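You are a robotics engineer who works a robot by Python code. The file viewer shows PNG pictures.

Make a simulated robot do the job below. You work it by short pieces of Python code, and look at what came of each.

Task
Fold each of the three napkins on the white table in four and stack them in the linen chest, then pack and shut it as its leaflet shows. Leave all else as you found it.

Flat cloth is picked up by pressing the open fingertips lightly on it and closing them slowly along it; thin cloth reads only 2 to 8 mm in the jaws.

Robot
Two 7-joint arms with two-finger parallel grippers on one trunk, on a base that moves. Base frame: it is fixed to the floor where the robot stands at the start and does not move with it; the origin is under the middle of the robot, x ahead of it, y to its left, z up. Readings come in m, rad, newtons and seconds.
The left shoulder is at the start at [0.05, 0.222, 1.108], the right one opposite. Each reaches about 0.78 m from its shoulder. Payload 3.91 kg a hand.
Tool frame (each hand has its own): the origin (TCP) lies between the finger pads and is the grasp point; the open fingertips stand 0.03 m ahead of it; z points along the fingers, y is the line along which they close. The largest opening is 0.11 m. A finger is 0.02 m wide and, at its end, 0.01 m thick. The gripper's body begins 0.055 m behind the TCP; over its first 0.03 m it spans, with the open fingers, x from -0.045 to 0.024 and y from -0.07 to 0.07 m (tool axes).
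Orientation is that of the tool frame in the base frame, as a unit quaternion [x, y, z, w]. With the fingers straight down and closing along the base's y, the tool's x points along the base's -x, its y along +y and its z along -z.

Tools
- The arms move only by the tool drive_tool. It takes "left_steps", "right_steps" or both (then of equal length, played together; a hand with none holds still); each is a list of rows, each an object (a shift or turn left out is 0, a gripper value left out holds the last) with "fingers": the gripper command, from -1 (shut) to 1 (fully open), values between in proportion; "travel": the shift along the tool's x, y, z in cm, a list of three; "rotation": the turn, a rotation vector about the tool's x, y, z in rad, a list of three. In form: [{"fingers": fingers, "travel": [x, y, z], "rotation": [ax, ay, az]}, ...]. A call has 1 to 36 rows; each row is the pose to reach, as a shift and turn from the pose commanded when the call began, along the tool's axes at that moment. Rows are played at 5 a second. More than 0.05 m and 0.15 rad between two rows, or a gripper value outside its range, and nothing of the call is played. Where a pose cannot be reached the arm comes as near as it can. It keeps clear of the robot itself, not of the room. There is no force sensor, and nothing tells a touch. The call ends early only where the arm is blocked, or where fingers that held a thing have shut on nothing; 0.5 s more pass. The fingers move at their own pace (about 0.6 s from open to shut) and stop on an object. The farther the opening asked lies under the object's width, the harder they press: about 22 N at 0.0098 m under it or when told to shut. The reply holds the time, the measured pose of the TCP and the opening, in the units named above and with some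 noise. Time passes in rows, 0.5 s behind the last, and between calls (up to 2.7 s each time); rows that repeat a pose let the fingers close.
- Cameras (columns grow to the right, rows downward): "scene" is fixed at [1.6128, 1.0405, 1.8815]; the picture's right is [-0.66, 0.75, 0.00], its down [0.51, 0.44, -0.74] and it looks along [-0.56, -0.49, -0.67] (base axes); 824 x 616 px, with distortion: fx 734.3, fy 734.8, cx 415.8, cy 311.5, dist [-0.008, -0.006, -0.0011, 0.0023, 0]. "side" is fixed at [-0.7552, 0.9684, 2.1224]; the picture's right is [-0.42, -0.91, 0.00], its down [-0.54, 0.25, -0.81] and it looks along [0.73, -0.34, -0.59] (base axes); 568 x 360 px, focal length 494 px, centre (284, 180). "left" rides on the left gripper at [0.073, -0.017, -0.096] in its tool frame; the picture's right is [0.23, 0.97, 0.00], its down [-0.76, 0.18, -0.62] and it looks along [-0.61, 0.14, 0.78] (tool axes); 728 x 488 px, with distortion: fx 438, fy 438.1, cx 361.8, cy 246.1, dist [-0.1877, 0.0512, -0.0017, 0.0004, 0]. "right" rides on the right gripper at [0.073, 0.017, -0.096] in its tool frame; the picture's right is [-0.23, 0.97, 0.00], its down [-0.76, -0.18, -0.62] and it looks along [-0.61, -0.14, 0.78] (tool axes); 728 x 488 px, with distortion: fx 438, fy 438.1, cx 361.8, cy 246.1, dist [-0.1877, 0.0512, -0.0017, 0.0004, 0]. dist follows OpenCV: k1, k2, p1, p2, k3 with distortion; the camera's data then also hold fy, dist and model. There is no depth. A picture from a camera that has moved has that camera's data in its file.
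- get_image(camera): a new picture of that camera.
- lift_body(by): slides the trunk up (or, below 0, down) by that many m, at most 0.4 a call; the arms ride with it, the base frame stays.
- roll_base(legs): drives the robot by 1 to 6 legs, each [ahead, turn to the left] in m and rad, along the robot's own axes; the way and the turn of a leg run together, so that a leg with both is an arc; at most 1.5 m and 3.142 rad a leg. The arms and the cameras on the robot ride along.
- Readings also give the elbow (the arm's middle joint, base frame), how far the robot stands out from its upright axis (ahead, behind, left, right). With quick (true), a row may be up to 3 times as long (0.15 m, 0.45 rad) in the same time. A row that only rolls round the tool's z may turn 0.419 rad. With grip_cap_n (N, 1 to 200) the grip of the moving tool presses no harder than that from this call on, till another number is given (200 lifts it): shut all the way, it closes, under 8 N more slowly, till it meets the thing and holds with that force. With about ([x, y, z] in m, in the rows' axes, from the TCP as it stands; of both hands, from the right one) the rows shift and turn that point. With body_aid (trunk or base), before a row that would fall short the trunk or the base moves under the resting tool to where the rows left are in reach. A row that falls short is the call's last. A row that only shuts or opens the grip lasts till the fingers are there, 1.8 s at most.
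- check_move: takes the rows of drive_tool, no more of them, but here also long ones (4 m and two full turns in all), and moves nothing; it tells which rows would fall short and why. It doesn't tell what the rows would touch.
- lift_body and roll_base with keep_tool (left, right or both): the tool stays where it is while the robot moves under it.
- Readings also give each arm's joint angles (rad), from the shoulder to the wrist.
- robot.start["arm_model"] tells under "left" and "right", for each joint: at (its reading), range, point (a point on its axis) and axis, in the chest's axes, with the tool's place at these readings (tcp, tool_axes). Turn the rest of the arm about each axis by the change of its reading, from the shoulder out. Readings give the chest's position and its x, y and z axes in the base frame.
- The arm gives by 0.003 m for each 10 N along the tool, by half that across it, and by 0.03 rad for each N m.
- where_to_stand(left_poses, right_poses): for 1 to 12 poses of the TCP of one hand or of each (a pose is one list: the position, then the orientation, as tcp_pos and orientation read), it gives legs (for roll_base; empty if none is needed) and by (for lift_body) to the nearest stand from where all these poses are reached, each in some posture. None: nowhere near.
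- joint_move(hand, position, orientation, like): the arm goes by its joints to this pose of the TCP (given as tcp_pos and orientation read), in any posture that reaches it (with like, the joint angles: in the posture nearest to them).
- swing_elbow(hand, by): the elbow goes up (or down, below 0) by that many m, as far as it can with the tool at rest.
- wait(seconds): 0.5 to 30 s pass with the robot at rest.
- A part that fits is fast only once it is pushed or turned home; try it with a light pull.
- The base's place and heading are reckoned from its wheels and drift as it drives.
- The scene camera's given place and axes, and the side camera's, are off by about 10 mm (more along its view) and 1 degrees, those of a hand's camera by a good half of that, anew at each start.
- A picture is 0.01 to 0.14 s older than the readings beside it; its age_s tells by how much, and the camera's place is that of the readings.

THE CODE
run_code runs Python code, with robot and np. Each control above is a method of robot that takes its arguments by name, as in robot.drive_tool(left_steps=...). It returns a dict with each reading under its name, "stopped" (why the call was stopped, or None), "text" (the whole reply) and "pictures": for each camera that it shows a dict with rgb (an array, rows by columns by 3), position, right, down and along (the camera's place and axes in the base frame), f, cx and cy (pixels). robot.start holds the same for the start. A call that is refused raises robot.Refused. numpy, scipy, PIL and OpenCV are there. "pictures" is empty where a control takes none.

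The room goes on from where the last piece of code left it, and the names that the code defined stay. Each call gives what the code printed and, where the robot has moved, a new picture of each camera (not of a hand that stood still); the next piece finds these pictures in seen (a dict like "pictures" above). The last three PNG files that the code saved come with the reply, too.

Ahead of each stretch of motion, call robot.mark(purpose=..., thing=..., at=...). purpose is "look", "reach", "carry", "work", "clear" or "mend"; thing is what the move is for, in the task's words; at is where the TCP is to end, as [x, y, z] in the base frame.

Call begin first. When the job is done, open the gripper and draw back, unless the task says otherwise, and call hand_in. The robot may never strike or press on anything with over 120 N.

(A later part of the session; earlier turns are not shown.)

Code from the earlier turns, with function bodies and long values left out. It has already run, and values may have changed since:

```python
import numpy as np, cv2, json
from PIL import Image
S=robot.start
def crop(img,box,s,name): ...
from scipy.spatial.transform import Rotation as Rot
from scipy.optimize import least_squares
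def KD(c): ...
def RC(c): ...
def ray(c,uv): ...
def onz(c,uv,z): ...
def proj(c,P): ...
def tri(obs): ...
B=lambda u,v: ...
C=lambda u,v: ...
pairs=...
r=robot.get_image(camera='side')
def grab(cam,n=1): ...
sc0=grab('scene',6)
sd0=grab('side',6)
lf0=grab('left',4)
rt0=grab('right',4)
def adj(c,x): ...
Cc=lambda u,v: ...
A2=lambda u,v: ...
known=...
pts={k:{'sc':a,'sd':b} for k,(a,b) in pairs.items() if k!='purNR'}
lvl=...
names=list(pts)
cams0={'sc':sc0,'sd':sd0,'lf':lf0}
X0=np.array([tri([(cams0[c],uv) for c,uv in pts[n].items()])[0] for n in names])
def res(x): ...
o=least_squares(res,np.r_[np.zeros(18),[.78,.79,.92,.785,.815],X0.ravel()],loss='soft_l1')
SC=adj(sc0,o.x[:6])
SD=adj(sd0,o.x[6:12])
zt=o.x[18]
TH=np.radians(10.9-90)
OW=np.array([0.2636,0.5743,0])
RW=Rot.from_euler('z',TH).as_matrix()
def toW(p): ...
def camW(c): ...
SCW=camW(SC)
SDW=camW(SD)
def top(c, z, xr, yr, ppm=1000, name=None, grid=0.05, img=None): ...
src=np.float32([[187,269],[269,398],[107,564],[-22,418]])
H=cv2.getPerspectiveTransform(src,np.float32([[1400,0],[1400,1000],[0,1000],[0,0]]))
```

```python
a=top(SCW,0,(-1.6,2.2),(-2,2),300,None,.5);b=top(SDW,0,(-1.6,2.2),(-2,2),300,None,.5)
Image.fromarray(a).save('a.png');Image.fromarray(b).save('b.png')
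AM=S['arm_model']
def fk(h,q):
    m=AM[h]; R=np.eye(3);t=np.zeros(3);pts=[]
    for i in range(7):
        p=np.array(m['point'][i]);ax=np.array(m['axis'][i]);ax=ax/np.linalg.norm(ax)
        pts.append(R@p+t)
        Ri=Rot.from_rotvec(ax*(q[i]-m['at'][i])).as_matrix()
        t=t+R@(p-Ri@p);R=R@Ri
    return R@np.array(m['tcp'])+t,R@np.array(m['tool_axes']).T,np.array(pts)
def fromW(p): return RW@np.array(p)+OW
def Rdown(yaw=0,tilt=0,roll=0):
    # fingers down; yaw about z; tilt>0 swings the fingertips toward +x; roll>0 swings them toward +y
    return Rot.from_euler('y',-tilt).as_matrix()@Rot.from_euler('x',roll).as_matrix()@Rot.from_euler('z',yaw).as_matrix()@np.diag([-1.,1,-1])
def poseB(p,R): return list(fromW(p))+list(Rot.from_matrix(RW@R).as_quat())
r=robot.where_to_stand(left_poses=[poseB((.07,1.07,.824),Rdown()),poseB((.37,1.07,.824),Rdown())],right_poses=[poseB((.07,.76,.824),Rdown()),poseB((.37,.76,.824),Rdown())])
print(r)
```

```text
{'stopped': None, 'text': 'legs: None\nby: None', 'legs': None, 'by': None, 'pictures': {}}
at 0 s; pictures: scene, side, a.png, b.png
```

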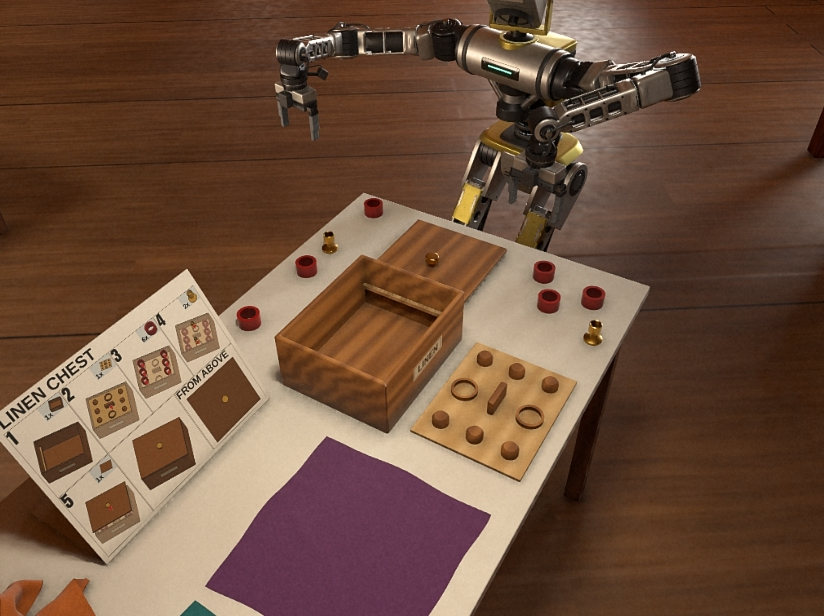

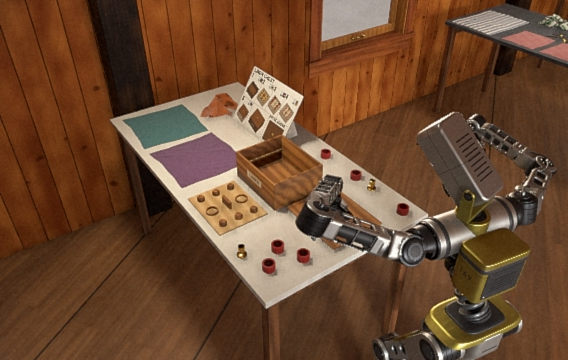

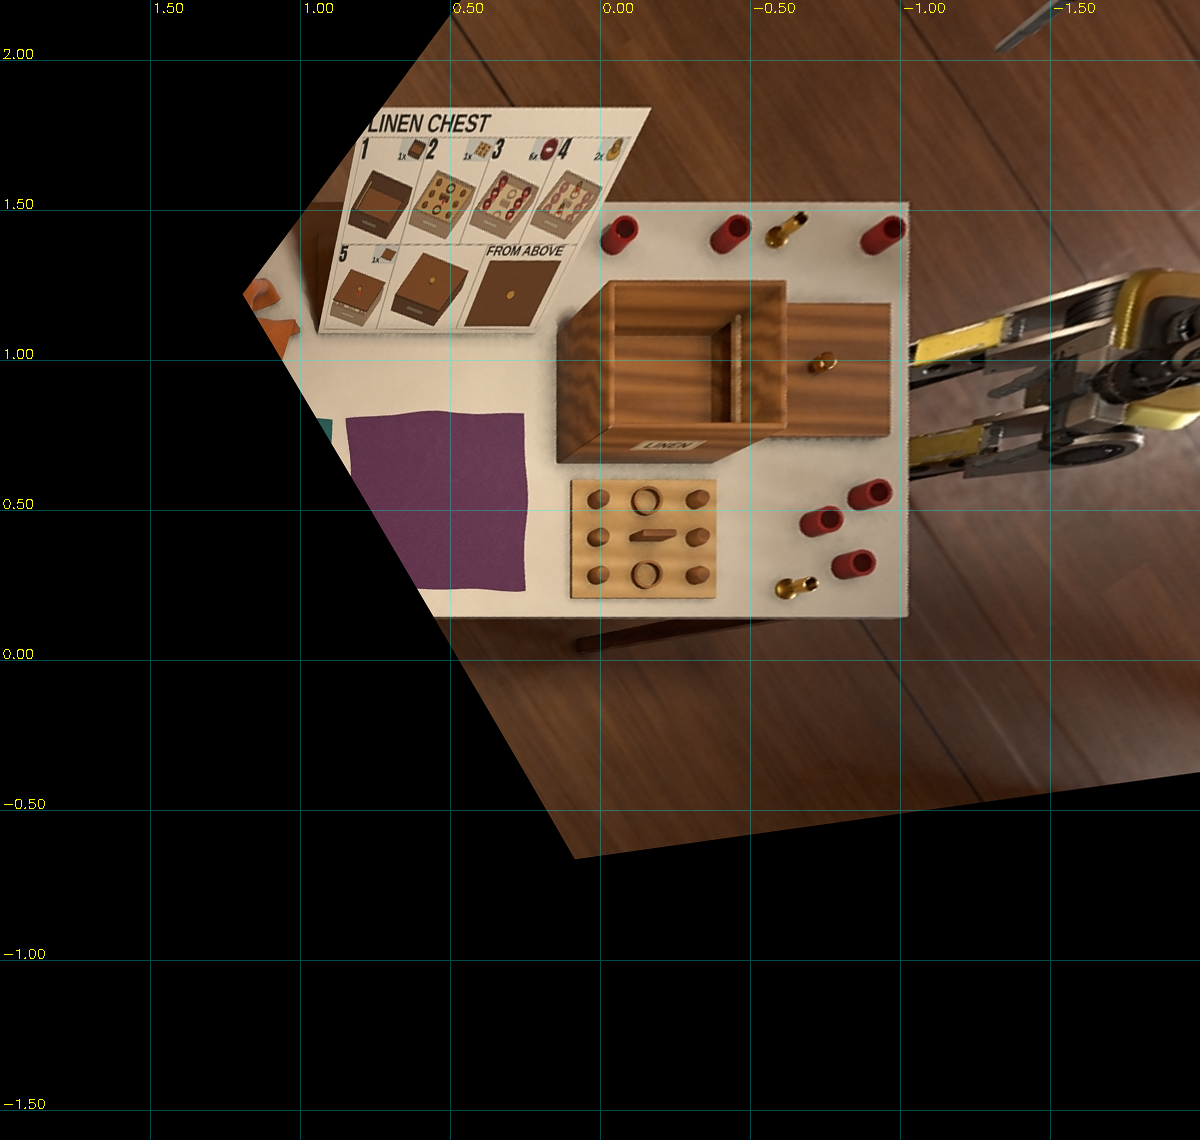

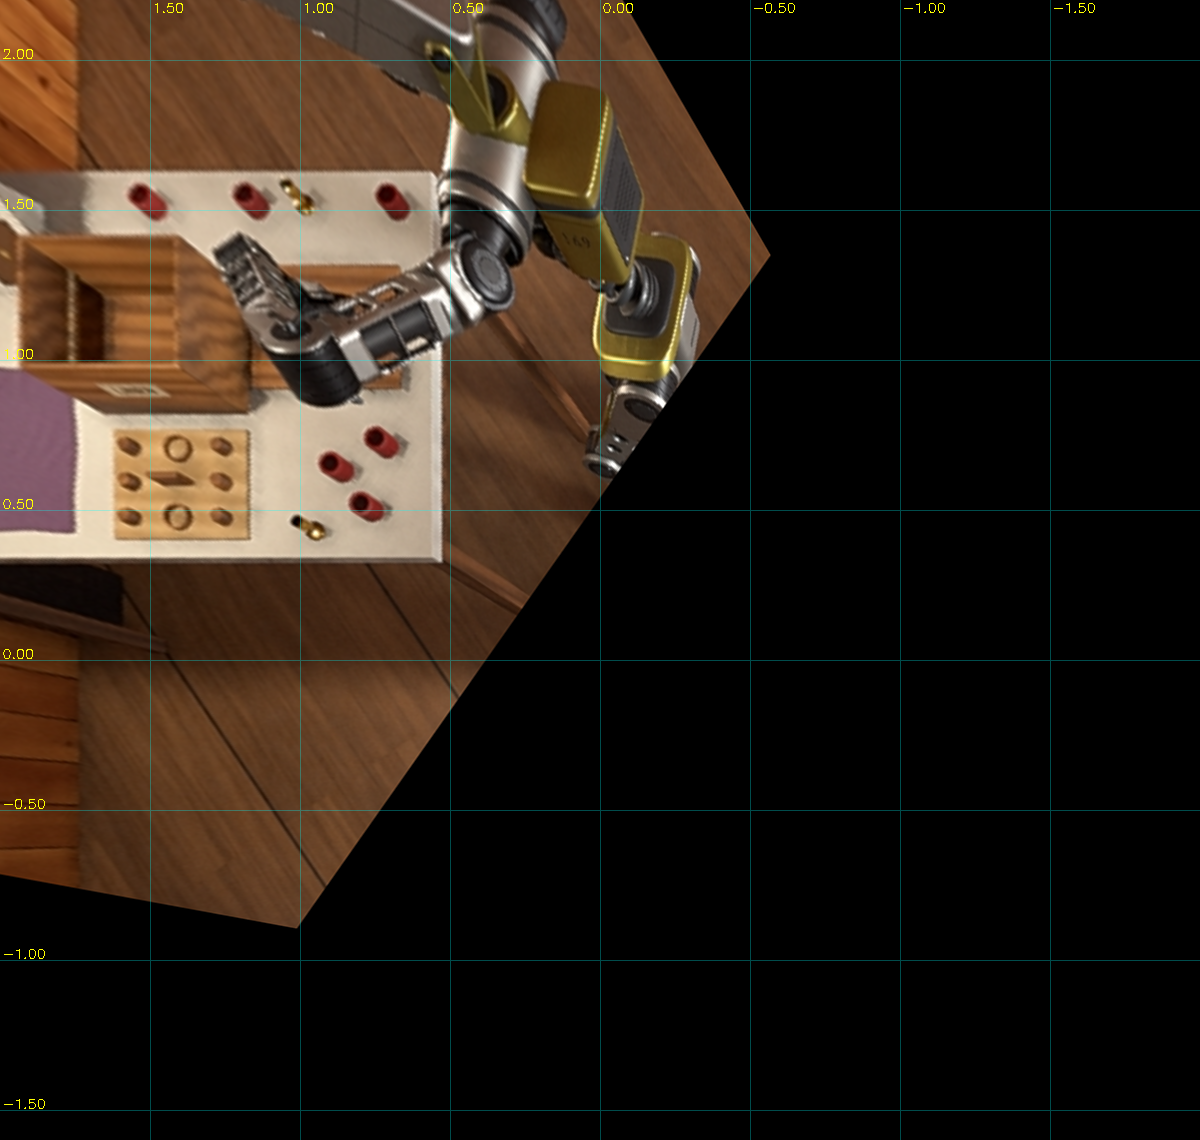

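```python
print('pelvis rear-left',tri([(SC,Cc(1100,497)),(SD,A2(1285,975))]))
print('pelvis front-left',tri([(SC,Cc(1030,540)),(SD,A2(1192,905))]))
print('hip L',tri([(SC,Cc(1085,590)),(SD,A2(1200,985))]))
print('knee L',tri([(SC,Cc(935,700)),(SD,A2(1075,960))]))
def ik(h,p,R,q0,w=0.02,qref=None):
    rg=np.array(AM[h]['range']); qref=np.array(q0) if qref is None else qref
    def f(q):
        a,b,_=fk(h,q)
        return np.r_[(a-p)*10,Rot.from_matrix(b@R.T).as_rotvec()*2,w*(q-qref)*.1]
    o=least_squares(f,np.clip(q0,rg[:,0]+.011,rg[:,1]-.011),bounds=(rg[:,0]+.01,rg[:,1]-.01))
    a,b,pts=fk(h,o.x)
    return o.x,np.linalg.norm(a-p),np.linalg.norm(Rot.from_matrix(b@R.T).as_rotvec()),pts[3]
base=np.array([-.17,.9,1.108])
for h,tests in dict(left=[((.215,1.07,.824),0),((.215,1.07,.824),90),((.215,1.07,.824),-90),((.215,1.45,.824),90),((.215,1.45,.824),-90),((.42,1.27,.83),0),((.07,1.07,.824),0)],
   right=[((.215,.76,.824),0),((.215,.76,.824),90),((.215,.76,.824),-90),((.215,1.14,.824),90),((.215,1.14,.824),-90),((.419,.6,.85),0),((.419,.46,.85),0),((.419,.6,1.1),0),((.07,.76,.824),0)]).items():
    for p,yaw in tests:
        q=np.array(AM[h]['at']);p0=np.array(AM[h]['tcp'])
        for s in np.linspace(0,1,8)[1:]:
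            q,e,er,el=ik(h,p0+(np.array(p)-base-p0)*s,Rdown(np.radians(yaw)*s),q)
        print(h,p,yaw,q.round(2),round(e,3),round(er,3),(el+base).round(2))
```

```text
pelvis rear-left (array([-0.1523,  0.1254,  0.8163]), [0.0108, 0.0108])
pelvis front-left (array([-0.0314,  0.1427,  0.8187]), [0.0055, 0.0055])
hip L (array([-0.0911,  0.1675,  0.7557]), [0.0012, 0.0012])
knee L (array([0.0619, 0.1736, 0.6738]), [0.0579, 0.0579])
left (0.215, 1.07, 0.824) 0 [-1.14  2.56  0.7   2.01  1.68 -0.86  1.22] 0.003 0.013 [0.12 1.28 1.2 ]
left (0.215, 1.07, 0.824) 90 [-1.14  2.56  0.7   2.01  1.68 -0.86  2.79] 0.003 0.013 [0.12 1.28 1.2 ]
left (0.215, 1.07, 0.824) -90 [-1.14  2.56  0.7   2.01  1.68 -0.86 -0.35] 0.004 0.013 [0.12 1.28 1.2 ]
left (0.215, 1.45, 0.824) 90 [-0.87  1.9   0.28  1.37  1.95 -1.02  1.45] 0.0 0.0 [-0.03  1.4   1.16]
left (0.215, 1.45, 0.824) -90 [-0.94  1.84  0.41  1.37  1.87 -1.08 -1.66] 0.0 0.0 [-0.04  1.41  1.15]
left (0.42, 1.27, 0.83) 0 [-1.14  2.56  0.37  1.19  2.4  -0.8   0.1 ] 0.04 0.143 [0.12 1.28 1.2 ]
left (0.07, 1.07, 0.824) 0 [-1.1   2.56  0.59  2.5   1.23 -0.85  1.84] 0.002 0.009 [0.11 1.28 1.21]
right (0.215, 0.76, 0.824) 0 [ 1.05  0.7  -1.28  1.97 -1.95  1.66 -1.95] 0.0 0.0 [0.09 0.5  0.99]
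right (0.215, 0.76, 0.824) 90 [ 2.07  0.33 -2.56  2.11 -1.7   0.68 -2.99] 0.015 0.159 [0.14 0.59 1.23]
right (0.215, 0.76, 0.824) -90 [ 0.98  0.68 -1.19  1.97 -1.99  1.72 -0.41] 0.0 0.0 [0.09 0.5  0.98]
right (0.215, 1.14, 0.824) 90 [ 1.46 -0.39 -1.79  1.15 -1.73  1.24 -2.99] 0.033 0.222 [0.15 0.81 1.07]
right (0.215, 1.14, 0.824) -90 [ 1.29 -0.39 -1.57  1.01 -1.86  1.4  -0.16] 0.027 0.127 [0.14 0.81 1.03]
right (0.419, 0.6, 0.85) 0 [ 1.3   0.54 -1.2   0.86 -1.89  1.58 -2.87] 0.0 0.0 [0.14 0.54 1.04]
right (0.419, 0.46, 0.85) 0 [ 1.49  0.76 -1.68  0.82 -1.57  1.34 -2.99] 0.017 0.121 [0.11 0.49 1.09]
right (0.419, 0.6, 1.1) 0 [ 1.83  0.4  -1.31  0.56 -1.75  1.96 -2.99] 0.0 0.0 [0.15 0.58 1.18]
right (0.07, 0.76, 0.824) 0 [ 0.91  0.82 -1.37  2.48 -2.08  1.73 -1.56] 0.0 0.0 [0.05 0.47 0.98]
at 0 s; pictures: none, as the robot has not moved
```

```python
def show(r):
    print({k:v for k,v in r.items() if k not in('text','pictures','arm_model')})
robot.mark(purpose='reach',thing='purple napkin',at=list(fromW([.16,1.15,1.03])))
r=robot.lift_body(by=.07); show(r)
r=robot.roll_base(legs=[[0,np.radians(100.9)],[.514,0],[.45*np.pi/2,-np.pi/2],[.567,0],[.25*np.pi/2,-np.pi/2]]); show(r); print(r['text'])
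last=r
print(toW([*r['robot x, y, heading'][:2],0]),np.degrees(r['robot x, y, heading'][2]-TH))
```

```text
{'stopped': None, 'clock': 1.4, 'left_tcp_pos': [0.3579, 0.2971, 1.0279], 'left_orientation': [0.0, 1.0, 0.001, -0.002], 'left_opening': 0.1099, 'left_joint angles': [-0.543, 2.105, 0.489, 2.126, 1.906, -1.244, 0.768], 'left_elbow': [0.1481, 0.474, 1.305], 'right_tcp_pos': [0.467, -0.3919, 1.0347], 'right_orientation': [0.0, 1.0, 0.0, 0.0], 'right_opening': 0.1099, 'right_joint angles': [1.326, 1.087, -1.072, 1.518, -1.703, 1.843, -2.758], 'right_elbow': [0.201, -0.478, 1.15], 'trunk travel left (down, up)': [-0.42, 0.063], 'robot x, y, heading': [-0.0016, -0.0011, -0.0], 'stands out': [0.51, 0.29, 0.55, 0.54], 'chest position': [0.0002, -0.0, 1.1777], 'chest axes': [[1.0, 0.0, -0.0002], [0.0, 1.0, 0.0], [0.0002, 0.0, 1.0]]}
{'stopped': None, 'clock': 19.0, 'left_tcp_pos': [1.5067, 0.7294, 1.0287], 'left_orientation': [0.61, 0.792, 0.001, 0.0], 'left_opening': 0.1099, 'left_joint angles': [-0.541, 2.105, 0.487, 2.126, 1.908, -1.246, 0.766], 'left_elbow': [1.623, 0.978, 1.305], 'right_tcp_pos': [0.8683, 0.4491, 1.0358], 'right_orientation': [0.611, 0.792, -0.001, 0.001], 'right_opening': 0.1099, 'right_joint angles': [1.326, 1.087, -1.07, 1.52, -1.702, 1.845, -2.756], 'right_elbow': [0.717, 0.683, 1.15], 'trunk travel left (down, up)': [-0.42, 0.063], 'robot x, y, heading': [1.128, 1.0017, -1.311], 'stands out': [0.51, 0.29, 0.55, 0.54], 'chest position': [1.128, 1.0, 1.1776], 'chest axes': [[0.2546, -0.9671, 0.0002], [0.9671, 0.2546, -0.0001], [0.0, 0.0003, 1.0]], 'cut short': 'leg 3, 5'}
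clock: 19.0
left_tcp_pos: [1.5067, 0.7294, 1.0287]
left_orientation: [0.61, 0.792, 0.001, 0.0]
left_opening: 0.1099
left_joint angles: [-0.541, 2.105, 0.487, 2.126, 1.908, -1.246, 0.766]
left_elbow: [1.623, 0.978, 1.305]
right_tcp_pos: [0.8683, 0.4491, 1.0358]
right_orientation: [0.611, 0.792, -0.001, 0.001]
right_opening: 0.1099
right_joint angles: [1.326, 1.087, -1.07, 1.52, -1.702, 1.845, -2.756]
right_elbow: [0.717, 0.683, 1.15]
trunk travel left (down, up): [-0.42, 0.063]
robot x, y, heading: [1.128, 1.0017, -1.311]
stands out: [0.51, 0.29, 0.55, 0.54]
chest position: [1.128, 1.0, 1.1776]
chest axes: [[0.2546, -0.9671, 0.0002], [0.9671, 0.2546, -0.0001], [0.0, 0.0003, 1.0]]
cut short: leg 3, 5
[-0.2562  0.9296  0.    ] 3.9852330583490687
at 19 s; pictures: scene, right, left, side
```

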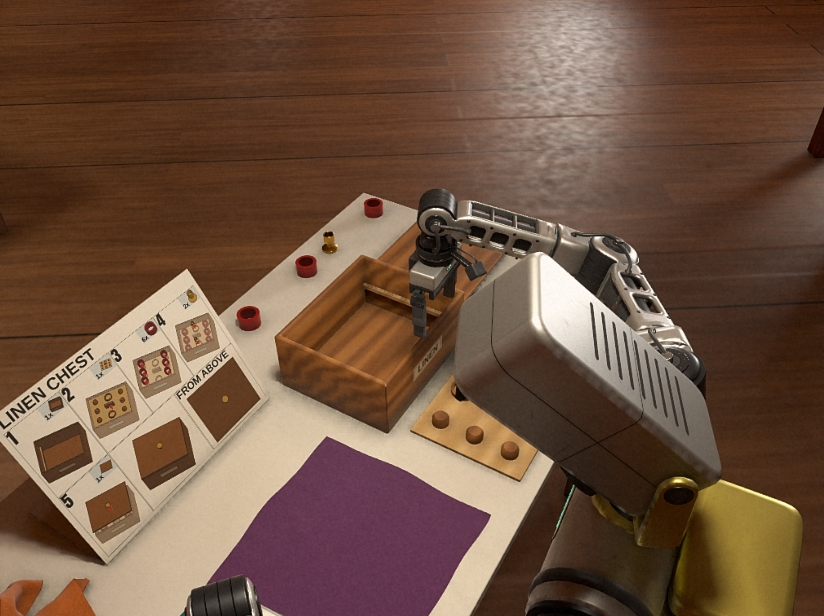

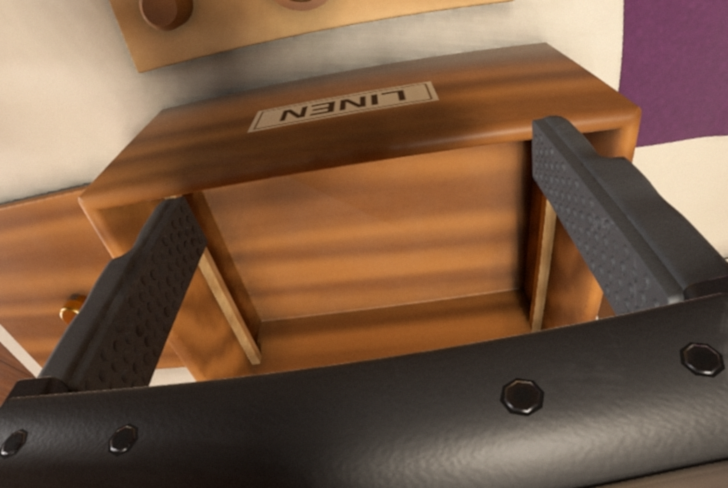

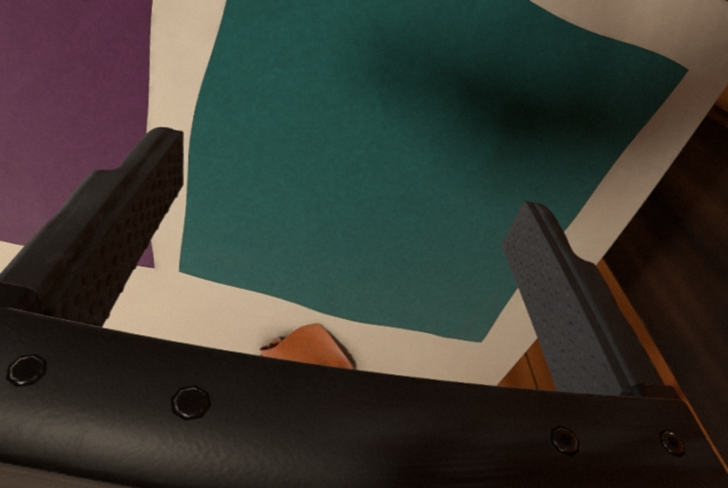

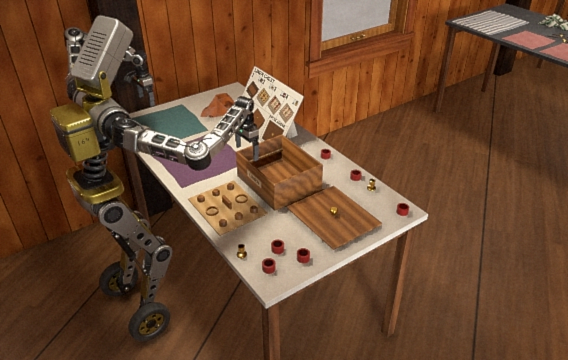

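```python
L1=grab('left',4);R1=grab('right',4);sc1=grab('scene',3);sd1=grab('side',4); st1=last
def big(c,name,s=2,box=None,marks=None,gam=1):
    im=c['rgb'] if isinstance(c,dict) else c
    if gam!=1: im=(255*(im/255.)**gam).astype(np.uint8)
    if box is None: box=(0,0,im.shape[1],im.shape[0])
    im=cv2.resize(im[box[1]:box[3],box[0]:box[2]],None,fx=s,fy=s,interpolation=cv2.INTER_CUBIC)
    if marks is not None:
        for u,v in np.reshape(marks,(-1,2)):
            if abs(u)<3000 and abs(v)<3000: cv2.drawMarker(im,(int(round((u-box[0]+.5)*s-.5)),int(round((v-box[1]+.5)*s-.5))),(0,255,0),cv2.MARKER_CROSS,11,1)
    if name: Image.fromarray(im).save(name)
    return im
big(L1,'a.png',gam=.7);big(R1,'b.png',gam=.8);big(sd1,'c.png',4,(40,0,340,360))
```

```text
at 19 s; pictures: a.png, b.png, c.png
```

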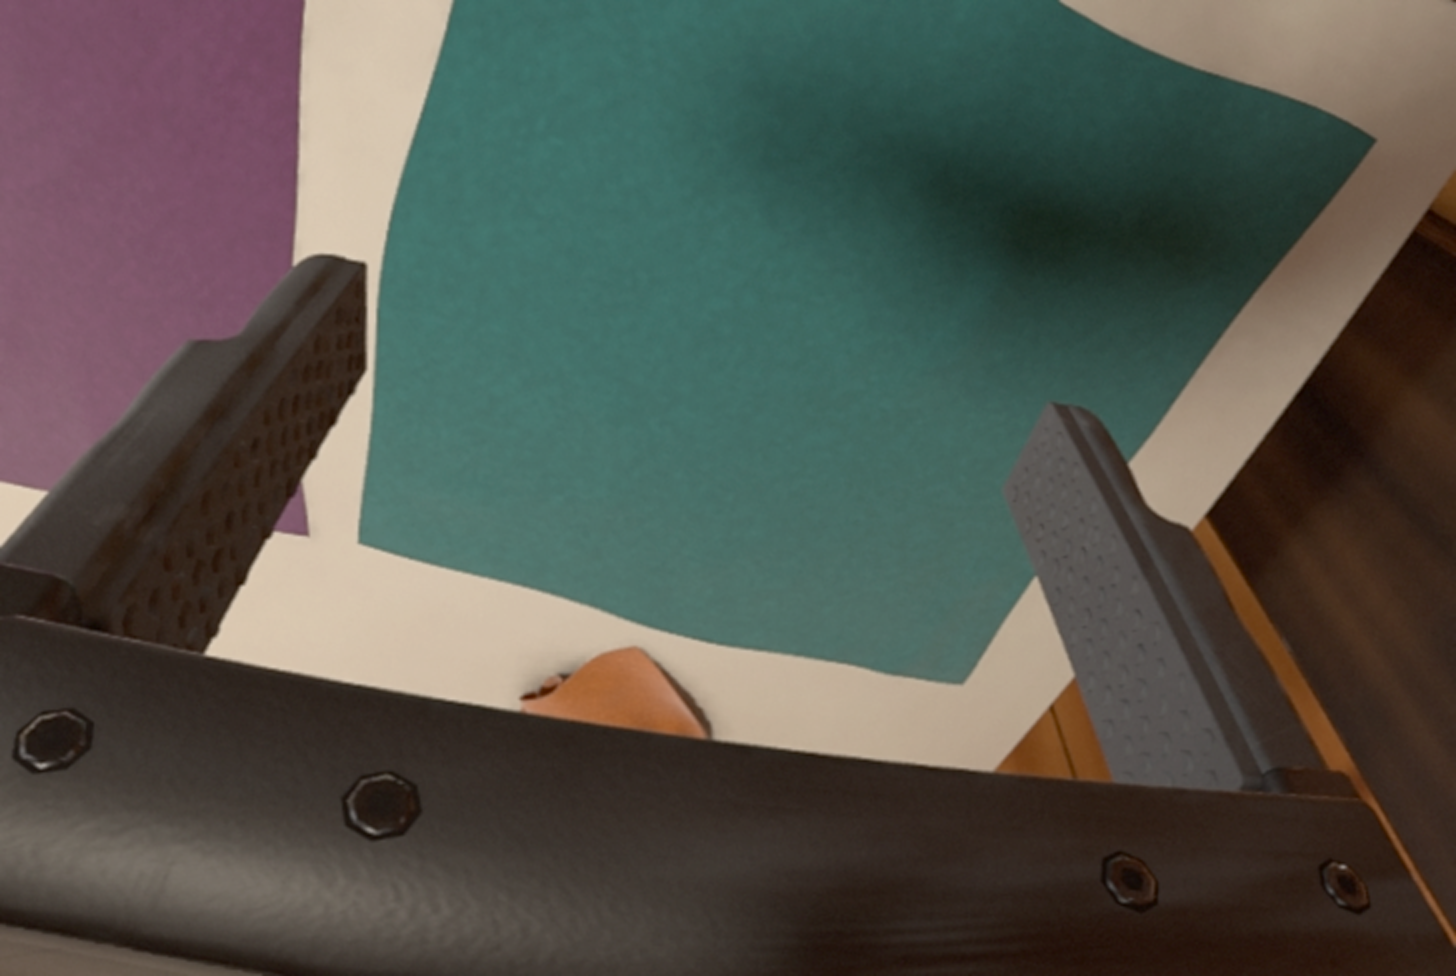

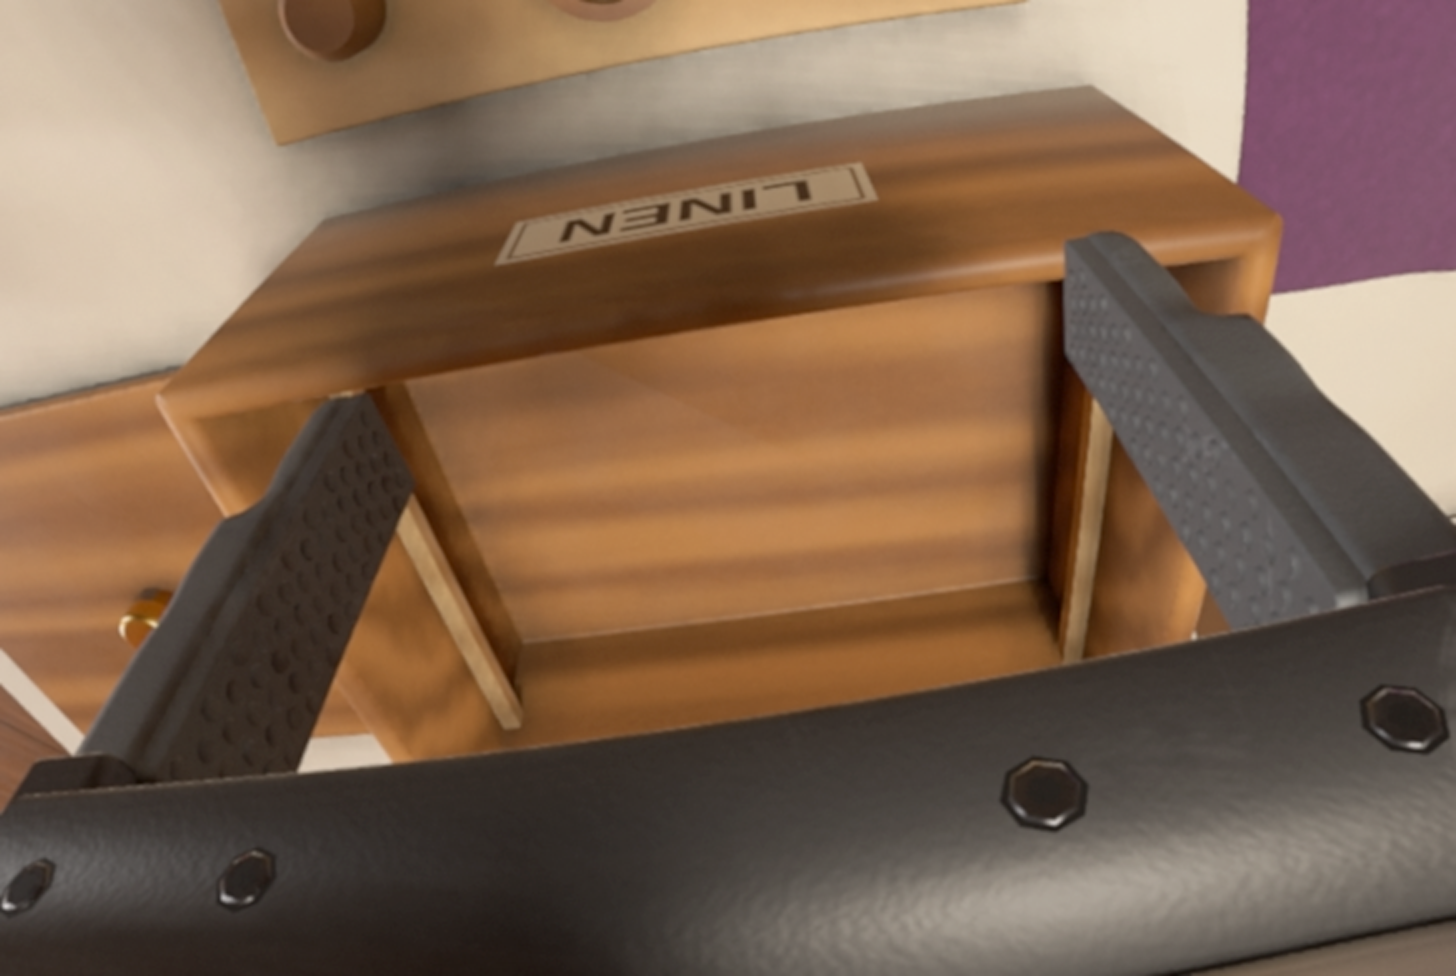

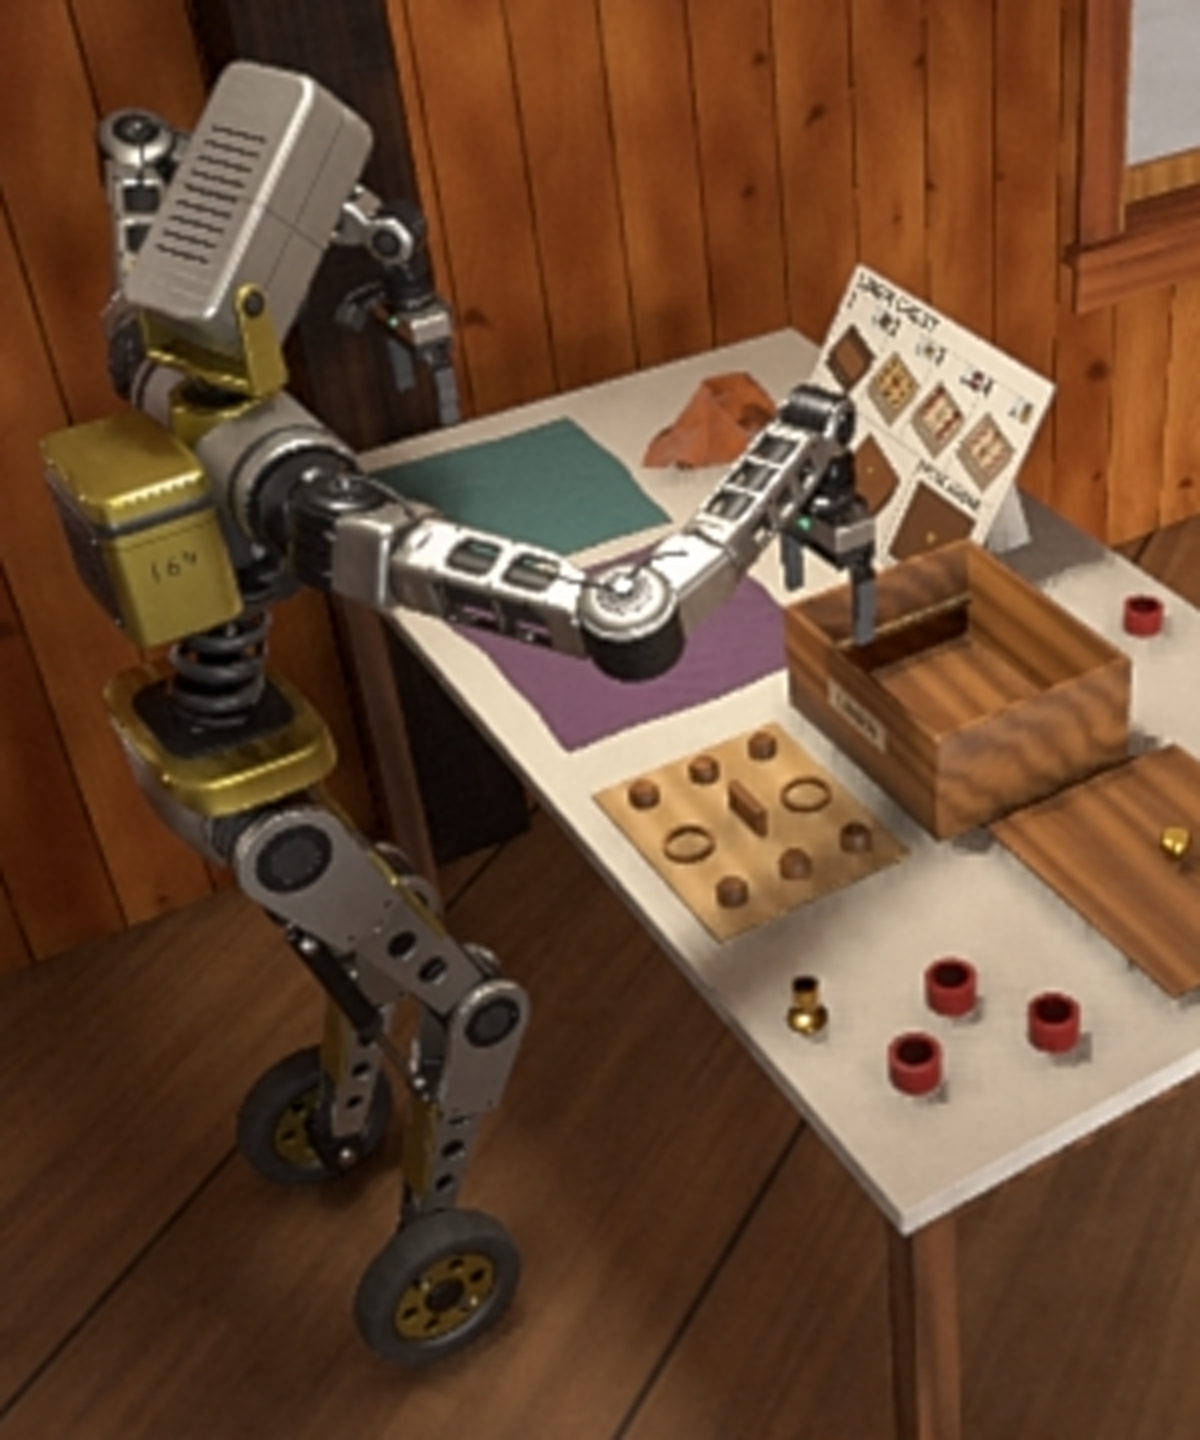

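```python
def adjH(c,x):
    d=dict(c);R=RC(c); d['position']=np.array(c['position'])+R.T@x[:3]
    d['right'],d['down'],d['along']=Rot.from_rotvec(x[3:6]).as_matrix()@R; return d
def regRT(s):  # told base -> W ; s=(dx,dy,dyaw) about pivot W(0.2,0.7)
    Rz=Rot.from_euler('z',s[2]).as_matrix(); pv=np.array([.2,.7,0])
    R=Rz@RW.T; t=Rz@(-RW.T@OW-pv)+pv+np.array([s[0],s[1],0]); return R,t
def regcam(c,s):
    R,t=regRT(s); d=dict(c); d['position']=R@np.array(c['position'])+t
    for k in('right','down','along'): d[k]=R@np.array(c[k])
    return d
def toolcam(h):
    c=dict(lf0 if h=='left' else rt0); sg=1 if h=='left' else -1
    p=np.array(S[h+'_tcp_pos']);R=Rot.from_quat(S[h+'_orientation']).as_matrix()
    c['position']=R.T@(np.array(c['position'])-p)
    for k in('right','down','along'): c[k]=R.T@np.array(c[k])
    return c
TC={h:toolcam(h) for h in('left','right')}
for h in TC: print(h,TC[h]['position'],RC(TC[h]))
# symmetrical nominal mount
M=np.diag([1,-1,1.])
pos=(TC['left']['position']+M@TC['right']['position'])/2
Rm=(RC(TC['left'])+np.diag([-1,1,1.])@RC(TC['right'])@M)/2
TC['left']['position']=pos;TC['right']['position']=M@pos
TC['left']['right'],TC['left']['down'],TC['left']['along']=Rm
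TC['right']['right'],TC['right']['down'],TC['right']['along']=np.diag([-1,1,1.])@Rm@M
fp=np.array([[.01,-.055,.03],[-.01,-.055,.03],[.01,.055,.03],[-.01,.055,.03]])
for h in TC: print(h,(proj(TC[h],fp)+.5)*2-.5)
H2=lambda u,v:((u+.5)/2-.5,(v+.5)/2-.5)
Lw=regcam(L1,[0,0,0]);Rw_=regcam(R1,[0,0,0])
print(onz(Lw,[H2(308,536),H2(358,543),H2(963,684),H2(1377,140)],.797))
print(onz(Rw_,[H2(278,145),H2(1027,2)],.80),onz(Rw_,[H2(327,219),H2(1093,85)],.794),onz(Rw_,[H2(157,396),H2(1283,216)],.93))
big(sc1,'a.png',6,(380,220,500,350))
```

```text
left [ 0.0724 -0.0159 -0.0952] [[ 0.226   0.9741  0.001 ]
 [-0.7609  0.1772 -0.6242]
 [-0.6082  0.1403  0.7813]]
right [ 0.0734  0.0167 -0.096 ] [[-0.2293  0.9734  0.0003]
 [-0.7604 -0.1789 -0.6243]
 [-0.6076 -0.1434  0.7812]]
left [[ 390.8097  251.9958]
 [ 389.1417  360.5827]
 [1045.0121  388.5641]
 [ 998.4979  478.2061]]
right [[ 403.4965  388.6284]
 [ 449.9163  478.2135]
 [1057.779   251.8365]
 [1059.4034  360.4966]]
[[0.3504 1.106  0.797 ]
 [0.3469 1.1329 0.797 ]
 [0.3584 1.4838 0.797 ]
 [0.0112 1.5036 0.797 ]]
[[0.2254 0.3947 0.8   ]
 [0.2236 0.6808 0.8   ]] [[0.2605 0.3993 0.794 ]
 [0.2578 0.7085 0.794 ]] [[0.2601 0.3973 0.93  ]
 [0.2575 0.7105 0.93  ]]
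at 19 s; pictures: a.png
```

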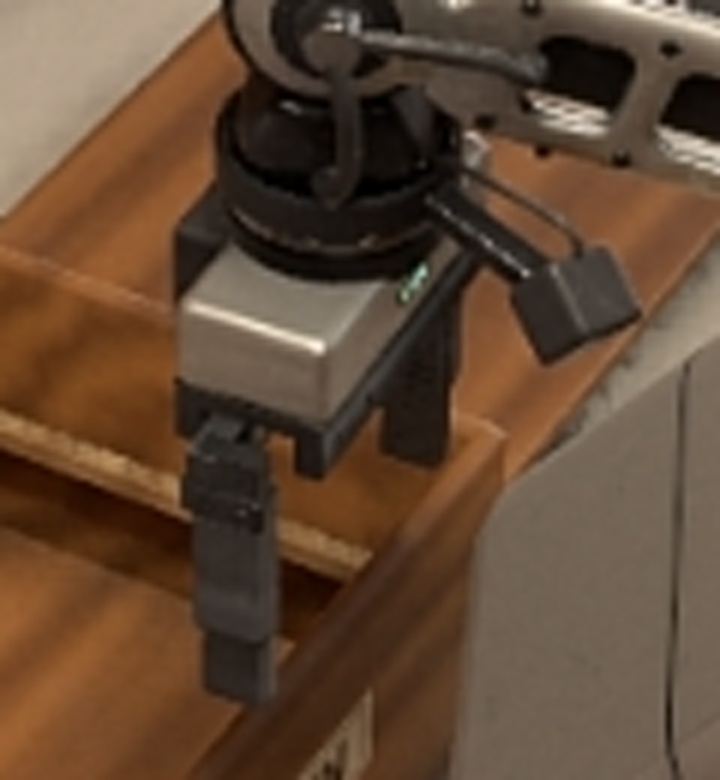

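```python
PIC={'sc0':('scene',sc0,None),'sd0':('side',sd0,None),'lf0':('left',lf0,0),'L1':('left',L1,1),'R1':('right',R1,1)}
OBS=[]  # (pic,point,uv,sigma)
for n,d in pts.items():
    for c,uv in d.items(): OBS.append((c+'0',n,uv,1.2 if c=='lf' else .6))
OBS+=[('sc0','purNR',B(320,770),.6),('sd0','tFL',A2(345,336),.8),('sd0','tFR',A2(512,292),.8),('sc0','chFLb',B(502,759),.7),('sd0','chFLb',C(591,505),.8),('sd0','chNLb',C(741,640),.8),
 ('L1','purFR',H2(308,536),.7),('L1','tealNR',H2(358,543),.7),('L1','tFR',H2(963,684),.7),('L1','tFL',H2(1377,140),.7),
 ('R1','trayNR',H2(278,145),1),('R1','trayFR',H2(1027,2),1.5),('R1','chNLb',H2(327,219),1),('R1','chFLb',H2(1093,85),1),('R1','chNL',H2(157,396),2),('R1','chFL',H2(1283,216),2)]
OBS=[x for x in OBS if x[1]!='purNR']
LV=dict(lvl);LV.update(tFL=3,tFR=3,chFLb=0,chNLb=0)
KN=[('sc0',0,np.array(p),uv,.8) for p,uv in known]
def tips(st,h,w=None):
    R=Rot.from_quat(st[h+'_orientation']).as_matrix();p=np.array(st[h+'_tcp_pos']);w=st[h+'_opening']/2+.005
    return p+R@np.array([0,-w,.03]),p+R@np.array([0,w,.03])
sC=lambda u,v:(40+(u+.5)/4-.5,(v+.5)/4-.5)
a,b=tips(st1,'right');KN+=[('sd0',1,a,sC(864,641),.7),('sd0',1,b,sC(793,588),.7),('sc0',1,b,(380+243/6-.4,220+700/6-.4),.7),('sc0',1,a,(380+420/6-.4,220+458/6-.4),1)]
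a,b=tips(st1,'left');KN+=[('sd0',1,a,sC(450,422),.8),('sd0',1,b,sC(405,388),.8)]
FO={'left':[H2(365,264),H2(366,366),H2(1053,402),H2(1004,490)],'right':[H2(366,393),H2(415,484),H2(1064,241),H2(1063,354)]}
CAL={'scene':np.zeros(6),'side':np.zeros(6),'left':np.zeros(6),'right':np.zeros(6)}
REG={0:np.zeros(3),1:np.array([.035,-.02,0])}
PT={n:toW(p) for n,p in zip(names,o.x[23:].reshape(-1,3))}
ZS=np.array([.794,.8,.93,.797,.829]);FG=np.array([.01,.055,.03]); EXTRA=[]
def cw(cam,c,stand,cal=None,reg=None):
    cal=cal or CAL;reg=reg or REG
    return regcam(adjH(c,cal[cam]),np.zeros(3) if cam in('scene','side') else reg[stand])
def solveBA(verbose=True):
    global ZS,FG
    nm=sorted({o[1] for o in OBS})
    for n in nm:
        if n not in PT:
            ob=[(cw(*PIC[p]),uv) for p,m,uv,s in OBS if m==n]
            PT[n]=onz(*ob[0],ZS[LV[n]]) if n in LV else tri(ob)[0]
    ck=list(CAL);rk=[k for k in REG if k!=0];nz=len(ZS)
    def unpack(x):
        cal={k:x[6*i:6*i+6] for i,k in enumerate(ck)};j=24
        reg={0:np.zeros(3),**{k:x[j+3*i:j+3*i+3] for i,k in enumerate(rk)}};j+=3*len(rk)
        return cal,reg,x[j:j+nz],x[j+nz:j+nz+3],dict(zip(nm,x[j+nz+3:].reshape(-1,3)))
    byp={p:[o for o in OBS if o[0]==p] for p in PIC}
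    def res(x,rep=False):
        cal,reg,zs,fg,P=unpack(x);r=[]
        for k in ck:
            f=1 if k in('scene','side') else .5
            r+=list(cal[k][:3]/(f*np.array([.006,.006,.009])))+list(cal[k][3:]/(.011*f))
        cs={p:cw(*PIC[p],cal,reg) for p in PIC}
        for p,ob in byp.items():
            if not ob: continue
            e=proj(cs[p],np.array([P[o[1]] for o in ob]))-np.array([o[2] for o in ob])
            r+=list((e/np.array([o[3] for o in ob])[:,None]).ravel())
            if rep: print(p,{o[1]:tuple(ee.round(1).tolist()) for o,ee in zip(ob,e) if np.abs(ee).max()>1.3*o[3]},'rms',np.sqrt((e**2).mean()).round(2))
        for p,st,pt,uv,s in KN:
            R,t=regRT(reg[st]);e=proj(cs[p],R@pt+t)-uv;r+=list(e/s)
            if rep and np.abs(e).max()>1.3: print('kn',p,st,e)
        for n in nm:
            if n in LV: r.append((P[n][2]-zs[LV[n]])/.0006)
        r.append((zs[3]-zs[0]-.0015)/.001)
        for h in FO:
            e=proj(adjH(TC[h],cal[h]),np.array([[1,-1,1],[-1,-1,1],[1,1,1],[-1,1,1]])*fg)-FO[h];r+=list(e.ravel()/1.2)
            if rep: print('fing',h,e.ravel().round(1))
        r+=list((fg-[.01,.055,.03])/[.001,.0015,.002])
        for f in EXTRA: r+=list(np.atleast_1d(f(P,zs,reg,cs)))
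        return np.array(r)
    x0=np.r_[np.concatenate([CAL[k] for k in ck]),np.concatenate([REG[k] for k in rk]),ZS,FG,np.concatenate([PT[n] for n in nm])]
    o=least_squares(res,x0,loss='soft_l1',x_scale=.01,max_nfev=30)
    cal,reg,ZS,FG,P=unpack(o.x);CAL.update(cal);REG.update(reg);PT.update(P)
    if verbose:
        res(o.x,True);print('cost',o.cost,'\nCAL',CAL,'\nREG',REG,'\nZS',ZS,'FG',FG)
        cov=np.linalg.pinv(o.jac.T@o.jac);print('sd',np.sqrt(np.diag(cov))[:24+3*len(rk)+nz])
solveBA()
for n in PT: print(n,PT[n])
R,t=regRT(REG[1]);print('base',R@np.array(st1['chest position'])+t,np.degrees(st1['robot x, y, heading'][2]-TH+REG[1][2]))
```

```text
sc0 {'chFLb': (0.1, 0.9)} rms 0.27
sd0 {'tblNL': (0.0, -1.6), 'trayNR': (1.2, -0.0), 'tealNR': (1.0, 0.1), 'r1': (0.3, 1.0), 'lidNL': (-0.9, -0.2)} rms 0.49
lf0 {} rms 0.51
L1 {} rms 0.12
R1 {} rms 0.66
kn sc0 0 [-1.4571  2.2554]
fing left [ 0.3 -1.   0.   1.6 -0.8 -0.2  0.5 -0.3]
fing right [-0.2 -0.1 -0.  -0.7 -0.2  0.7  1.3 -0. ]
cost 28.500633870084016 
CAL {'scene': array([-0.0016, -0.004 , -0.0075, -0.0123,  0.0039,  0.0026]), 'side': array([0.0016, 0.0001, 0.0031, 0.0031, 0.0085, 0.0067]), 'left': array([ 0.0007, -0.001 ,  0.0042,  0.0013, -0.0029, -0.0031]), 'right': array([ 0.0035,  0.0008,  0.0076, -0.0009,  0.0036, -0.0029])} 
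REG {0: array([0., 0., 0.]), 1: array([ 0.0312, -0.0224, -0.0031])} 
ZS [0.7992 0.8032 0.9335 0.8011 0.8317] FG [0.0095 0.0551 0.0272]
sd [0.0051 0.0046 0.0042 0.0025 0.0028 0.0025 0.0052 0.0047 0.0055 0.0023 0.0027 0.0028 0.0008 0.0013 0.0018 0.0043 0.0045 0.0034 0.0009 0.0013 0.0017 0.0045
 0.0053 0.0029 0.0021 0.0025 0.0042 0.0019 0.0018 0.0016 0.0019 0.0015]
tblNL [-0.0014  0.0021  0.799 ]
tblNR [0.795  0.0051 0.7991]
trayNL [0.0324 0.3806 0.8032]
trayFL [0.0316 0.6562 0.8031]
trayFR [0.2587 0.6574 0.8031]
trayNR [0.2584 0.3793 0.8032]
chFL [0.2908 0.6835 0.9336]
chNL [0.2919 0.3846 0.9334]
chNR [0.5402 0.3871 0.9334]
chFR [0.5396 0.6827 0.9335]
purNL [0.0467 0.7452 0.8012]
purFR [0.3755 1.0887 0.8011]
tealNR [0.3718 1.1152 0.8013]
r1 [0.2265 0.0979 0.8315]
r2 [0.0955 0.1299 0.8317]
r3 [0.1757 0.1913 0.8318]
r4 [0.7167 0.076  0.8318]
r5 [0.7176 0.3644 0.8318]
r6 [0.7158 0.5746 0.8318]
leafTR [0.6872 0.7252 1.0648]
lidNL [0.3376 0.0611 0.8147]
chFLb [0.2922 0.6834 0.7994]
chNLb [0.2926 0.3844 0.7993]
tFL [0.0467 1.4786 0.8011]
tFR [0.3866 1.458  0.8011]
base [-0.2226  0.9083  1.1776] 3.8092483668563704
at 19 s; pictures: none, as the robot has not moved
```

```python
rng=np.random.default_rng(0)
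def toChest(p,R,base):
    Rz=Rot.from_euler('z',base[3]).as_matrix(); return Rz.T@(np.array(p)-base[:3]),Rz.T@R
def branches(h,p,R,base,elz=-.09,n=40):
    pc,Rc=toChest(p,R,base);rg=np.array(AM[h]['range']);out=[]
    for i in range(n):
        def f(q):
            a,b,pts=fk(h,q); return np.r_[(a-pc)*10,Rot.from_matrix(b@Rc.T).as_rotvec()*2,(pts[3][2]-elz)*.5]
        o=least_squares(f,rng.uniform(rg[:,0],rg[:,1]),bounds=(rg[:,0],rg[:,1]),max_nfev=60)
        if o.cost<1e-5 and not any(np.abs(o.x-q).max()<.1 for q in out): out.append(o.x)
    return out
base=np.array([-.15,.913,1.178,np.radians(3.8)])
for h,p,y in [('left',(.215,1.06,.93),-90),('right',(.215,.775,.93),90),('right',(.215,.775,.93),-90),('right',(.215,.915,.93),0),('right',(.215,.915,.93),180)]:
    print(h,p,y)
    for q in branches(h,p,Rdown(np.radians(y)),base,n=25): print('   ',q.round(2),fk(h,q)[2][3].round(2))
```

```text
left (0.215, 1.06, 0.93) -90
    [ 1.17  0.67 -1.32  2.03 -1.85  1.7   2.8 ] [ 0.28  0.39 -0.09]
    [ 1.17  0.67 -1.32  2.03  1.29 -1.7  -0.34] [ 0.28  0.39 -0.09]
right (0.215, 0.775, 0.93) 90
    [ 1.11  0.82 -1.26  2.14 -1.85  1.7   2.89] [ 0.25 -0.43 -0.09]
    [ 1.11  0.82 -1.26  2.14  1.29 -1.7  -0.25] [ 0.25 -0.43 -0.09]
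right (0.215, 0.775, 0.93) -90
    [ 1.11  0.82 -1.26  2.14 -1.85  1.7  -0.25] [ 0.25 -0.43 -0.09]
    [ 1.11  0.82 -1.26  2.14  1.29 -1.7   2.89] [ 0.25 -0.43 -0.09]
right (0.215, 0.915, 0.93) 0
    [ 1.24  0.35 -1.41  1.88  1.29 -1.7   1.55] [ 0.32 -0.31 -0.09]
    [ 1.24  0.35 -1.41  1.88 -1.86  1.7  -1.59] [ 0.32 -0.31 -0.09]
right (0.215, 0.915, 0.93) 180
    [ 1.24  0.35 -1.41  1.88  1.29 -1.7  -1.59] [ 0.32 -0.31 -0.09]
    [ 1.24  0.35 -1.41  1.88 -1.86  1.7   1.56] [ 0.32 -0.31 -0.09]
at 19 s; pictures: none, as the robot has not moved
```

```python
from scipy.interpolate import PchipInterpolator
from scipy.spatial.transform import Slerp
STAND=1; CMD={}; GRIP={'left':.11,'right':.11}
def Wpose(h,st=None):
    st=st or last;R,t=regRT(REG[STAND]); return R@np.array(st[h+'_tcp_pos'])+t,R@Rot.from_quat(st[h+'_orientation']).as_matrix()
def W2B(p,Rm=None):
    R,t=regRT(REG[STAND]);pb=R.T@(np.array(p,float)-t)
    return pb if Rm is None else (pb,R.T@Rm)
def B2W(p,Rm):
    R,t=regRT(REG[STAND]);return R@p+t,R@Rm
def sync(*hs):
    for h in hs or('left','right'): CMD[h]=(np.array(last[h+'_tcp_pos']),Rot.from_quat(last[h+'_orientation']).as_matrix())
def cmdW(h): return B2W(*CMD[h])
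def baseW(st=None):
    st=st or last;R,t=regRT(REG[STAND]);p=R@np.array(st['chest position'])+t
    return np.r_[p,st['robot x, y, heading'][2]-TH+REG[STAND][2]]
def mark(purpose,thing,p): robot.mark(purpose=purpose,thing=thing,at=[round(float(v),3) for v in W2B(p)])
def rep():
    for h in('left','right'):
        p,R=Wpose(h);pc,Rc=cmdW(h);Rr,t=regRT(REG[STAND])
        print(h,'p',p,'err mm',((p-pc)*1000).round(1),'rot',(Rot.from_matrix(R@Rc.T).as_rotvec()).round(3),'open',last[h+'_opening'],'q',np.round(last[h+'_joint angles'],2),'el',(Rr@np.array(last[h+'_elbow'])+t).round(2))
    print('base',baseW(),'stopped',last['stopped'],{k:v for k,v in last.items() if k not in S and k!='pictures'})
def plan(spec,v=.035,w=.12,n=None,ease=True):
    # spec: {hand:[(p,R,opening),...]} (None keeps the last); all lists of one length; returns dense absolute rows
    K={}
    for h,wp in spec.items():
        p,R=cmdW(h);g=GRIP[h];L=[(p,R,g)]
        for a in wp:
            a=list(a)+[None]*(3-len(a))
            L.append((L[-1][0] if a[0] is None else np.array(a[0],float),L[-1][1] if a[1] is None else a[1],L[-1][2] if a[2] is None else a[2]))
        K[h]=L
    m=len(next(iter(K.values())));v=np.broadcast_to(v,m-1)
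    dt=[max(max(np.linalg.norm(L[i+1][0]-L[i][0])/v[i],Rot.from_matrix(L[i+1][1]@L[i][1].T).magnitude()/w,abs(L[i+1][2]-L[i][2])/.03,.3) for L in K.values()) for i in range(m-1)]
    T=np.r_[0,np.cumsum(dt)];N=n or max(1,int(np.ceil(T[-1]+(1 if ease and T[-1]>2 else 0))))
    while True:
        u=np.arange(1,N+1)/N
        if ease and N>3:
            sp=np.minimum(1,np.minimum(np.arange(N)+1,N-np.arange(N))/2.);u=np.cumsum(sp)/sp.sum()
        ts=np.minimum(u*T[-1],T[-1]);out={};ok=True
        for h,L in K.items():
            P=PchipInterpolator(T,np.array([l[0] for l in L]))(ts) if m>2 else np.array([L[0][0]+(L[1][0]-L[0][0])*x for x in u])
            Rs=Slerp(T,Rot.from_matrix([l[1] for l in L]))(ts).as_matrix();G=np.interp(ts,T,[l[2] for l in L])
            out[h]=list(zip(P,Rs,G));pp=[L[0]]+out[h]
            ok&=all(np.linalg.norm(a[0]-b[0])<.049 and Rot.from_matrix(a[1]@b[1].T).magnitude()<.147 for a,b in zip(pp,pp[1:]))
        if ok: return out
        N+=1
def torows(h,L):
    p0,R0=cmdW(h)
    return [{'fingers':float(np.clip(g/.055-1,-1,1)),'travel':[float(x) for x in R0.T@(p-p0)*100],'rotation':[float(x) for x in Rot.from_matrix(R0.T@R).as_rotvec()]} for p,R,g in L]
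def play(pl,quiet=False,**kw):
    global last
    N=len(next(iter(pl.values())));i=0
    while i<N:
        j=min(N,i+36)
        for h in pl:   # keep each call's turn under pi
            R0=cmdW(h)[1]
            for k in range(i,j):
                if Rot.from_matrix(R0.T@pl[h][k][1]).magnitude()>3.0: j=k;break
        last=robot.drive_tool(**{h+'_steps':torows(h,pl[h][i:j]) for h in pl},**kw)
        for h in pl: CMD[h]=W2B(*pl[h][j-1][:2]);GRIP[h]=pl[h][j-1][2]
        if last['stopped']:
            print('STOPPED',last['text']);sync(*pl);rep();raise RuntimeError('stopped')
        i=j
    if not quiet: rep()
def go(v=.035,w=.12,n=None,quiet=False,kw={},**spec): play(plan(spec,v,w,n),quiet,**kw)
def check(pl):
    r=robot.check_move(**{h+'_steps':torows(h,pl[h][:36]) for h in pl});print(len(next(iter(pl.values()))),r['text'])
def cat(*pls): return {h:sum([p[h] for p in pls],[]) for h in pls[0]}
def Rd(yaw=0,tilt=0,roll=0): return Rdown(*np.radians([yaw,tilt,roll]))
def jmove(h,p,R,like=None):
    global last
    pb,Rb=W2B(p,R)
    last=robot.joint_move(hand=h,position=[float(x) for x in pb],orientation=[float(x) for x in Rot.from_matrix(Rb).as_quat()],**({} if like is None else {'like':[float(x) for x in like]}))
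    CMD[h]=(pb,Rb);rep()
mark('reach','purple napkin',(.21,1.057,1.02))
last=robot.roll_base(legs=[[.085,0]]);sync();rep()
jmove('left',(.21,1.057,1.02),Rd(-90),[1.35,.67,-1.32,2.03,1.29,-1.7,-.34])
pl=plan(dict(right=[((.25,.68,1.0),Rd(-45),.08),((.217,.775,.90),Rd(-90),.055)]));check(pl)
```

```text
left p [0.2027 1.2333 1.0285] err mm [0. 0. 0.] rot [0. 0. 0.] open 0.1099 q [-0.54  2.1   0.49  2.13  1.91 -1.24  0.77] el [-0.02  1.4   1.3 ]
right p [0.3553 0.553  1.0354] err mm [0. 0. 0.] rot [0. 0. 0.] open 0.1099 q [ 1.33  1.09 -1.07  1.52 -1.7   1.84 -2.76] el [0.1  0.45 1.15]
base [-0.1355  0.9135  1.1776  0.0655] stopped None {}
left p [0.2101 1.0566 1.0199] err mm [ 0.1 -0.4 -0.1] rot [-0.    -0.002  0.003] open 0.1099 q [ 1.39  0.68 -1.25  2.12  1.55 -1.82 -0.22] el [0.13 1.32 1.14]
right p [0.3553 0.5531 1.0355] err mm [0.  0.1 0.1] rot [0. 0. 0.] open 0.1099 q [ 1.32  1.09 -1.07  1.52 -1.7   1.84 -2.76] el [0.1  0.45 1.15]
base [-0.1355  0.9135  1.1785  0.0655] stopped None {}
15 every row is in reach
at 25 s; pictures: scene, right, left, side
```

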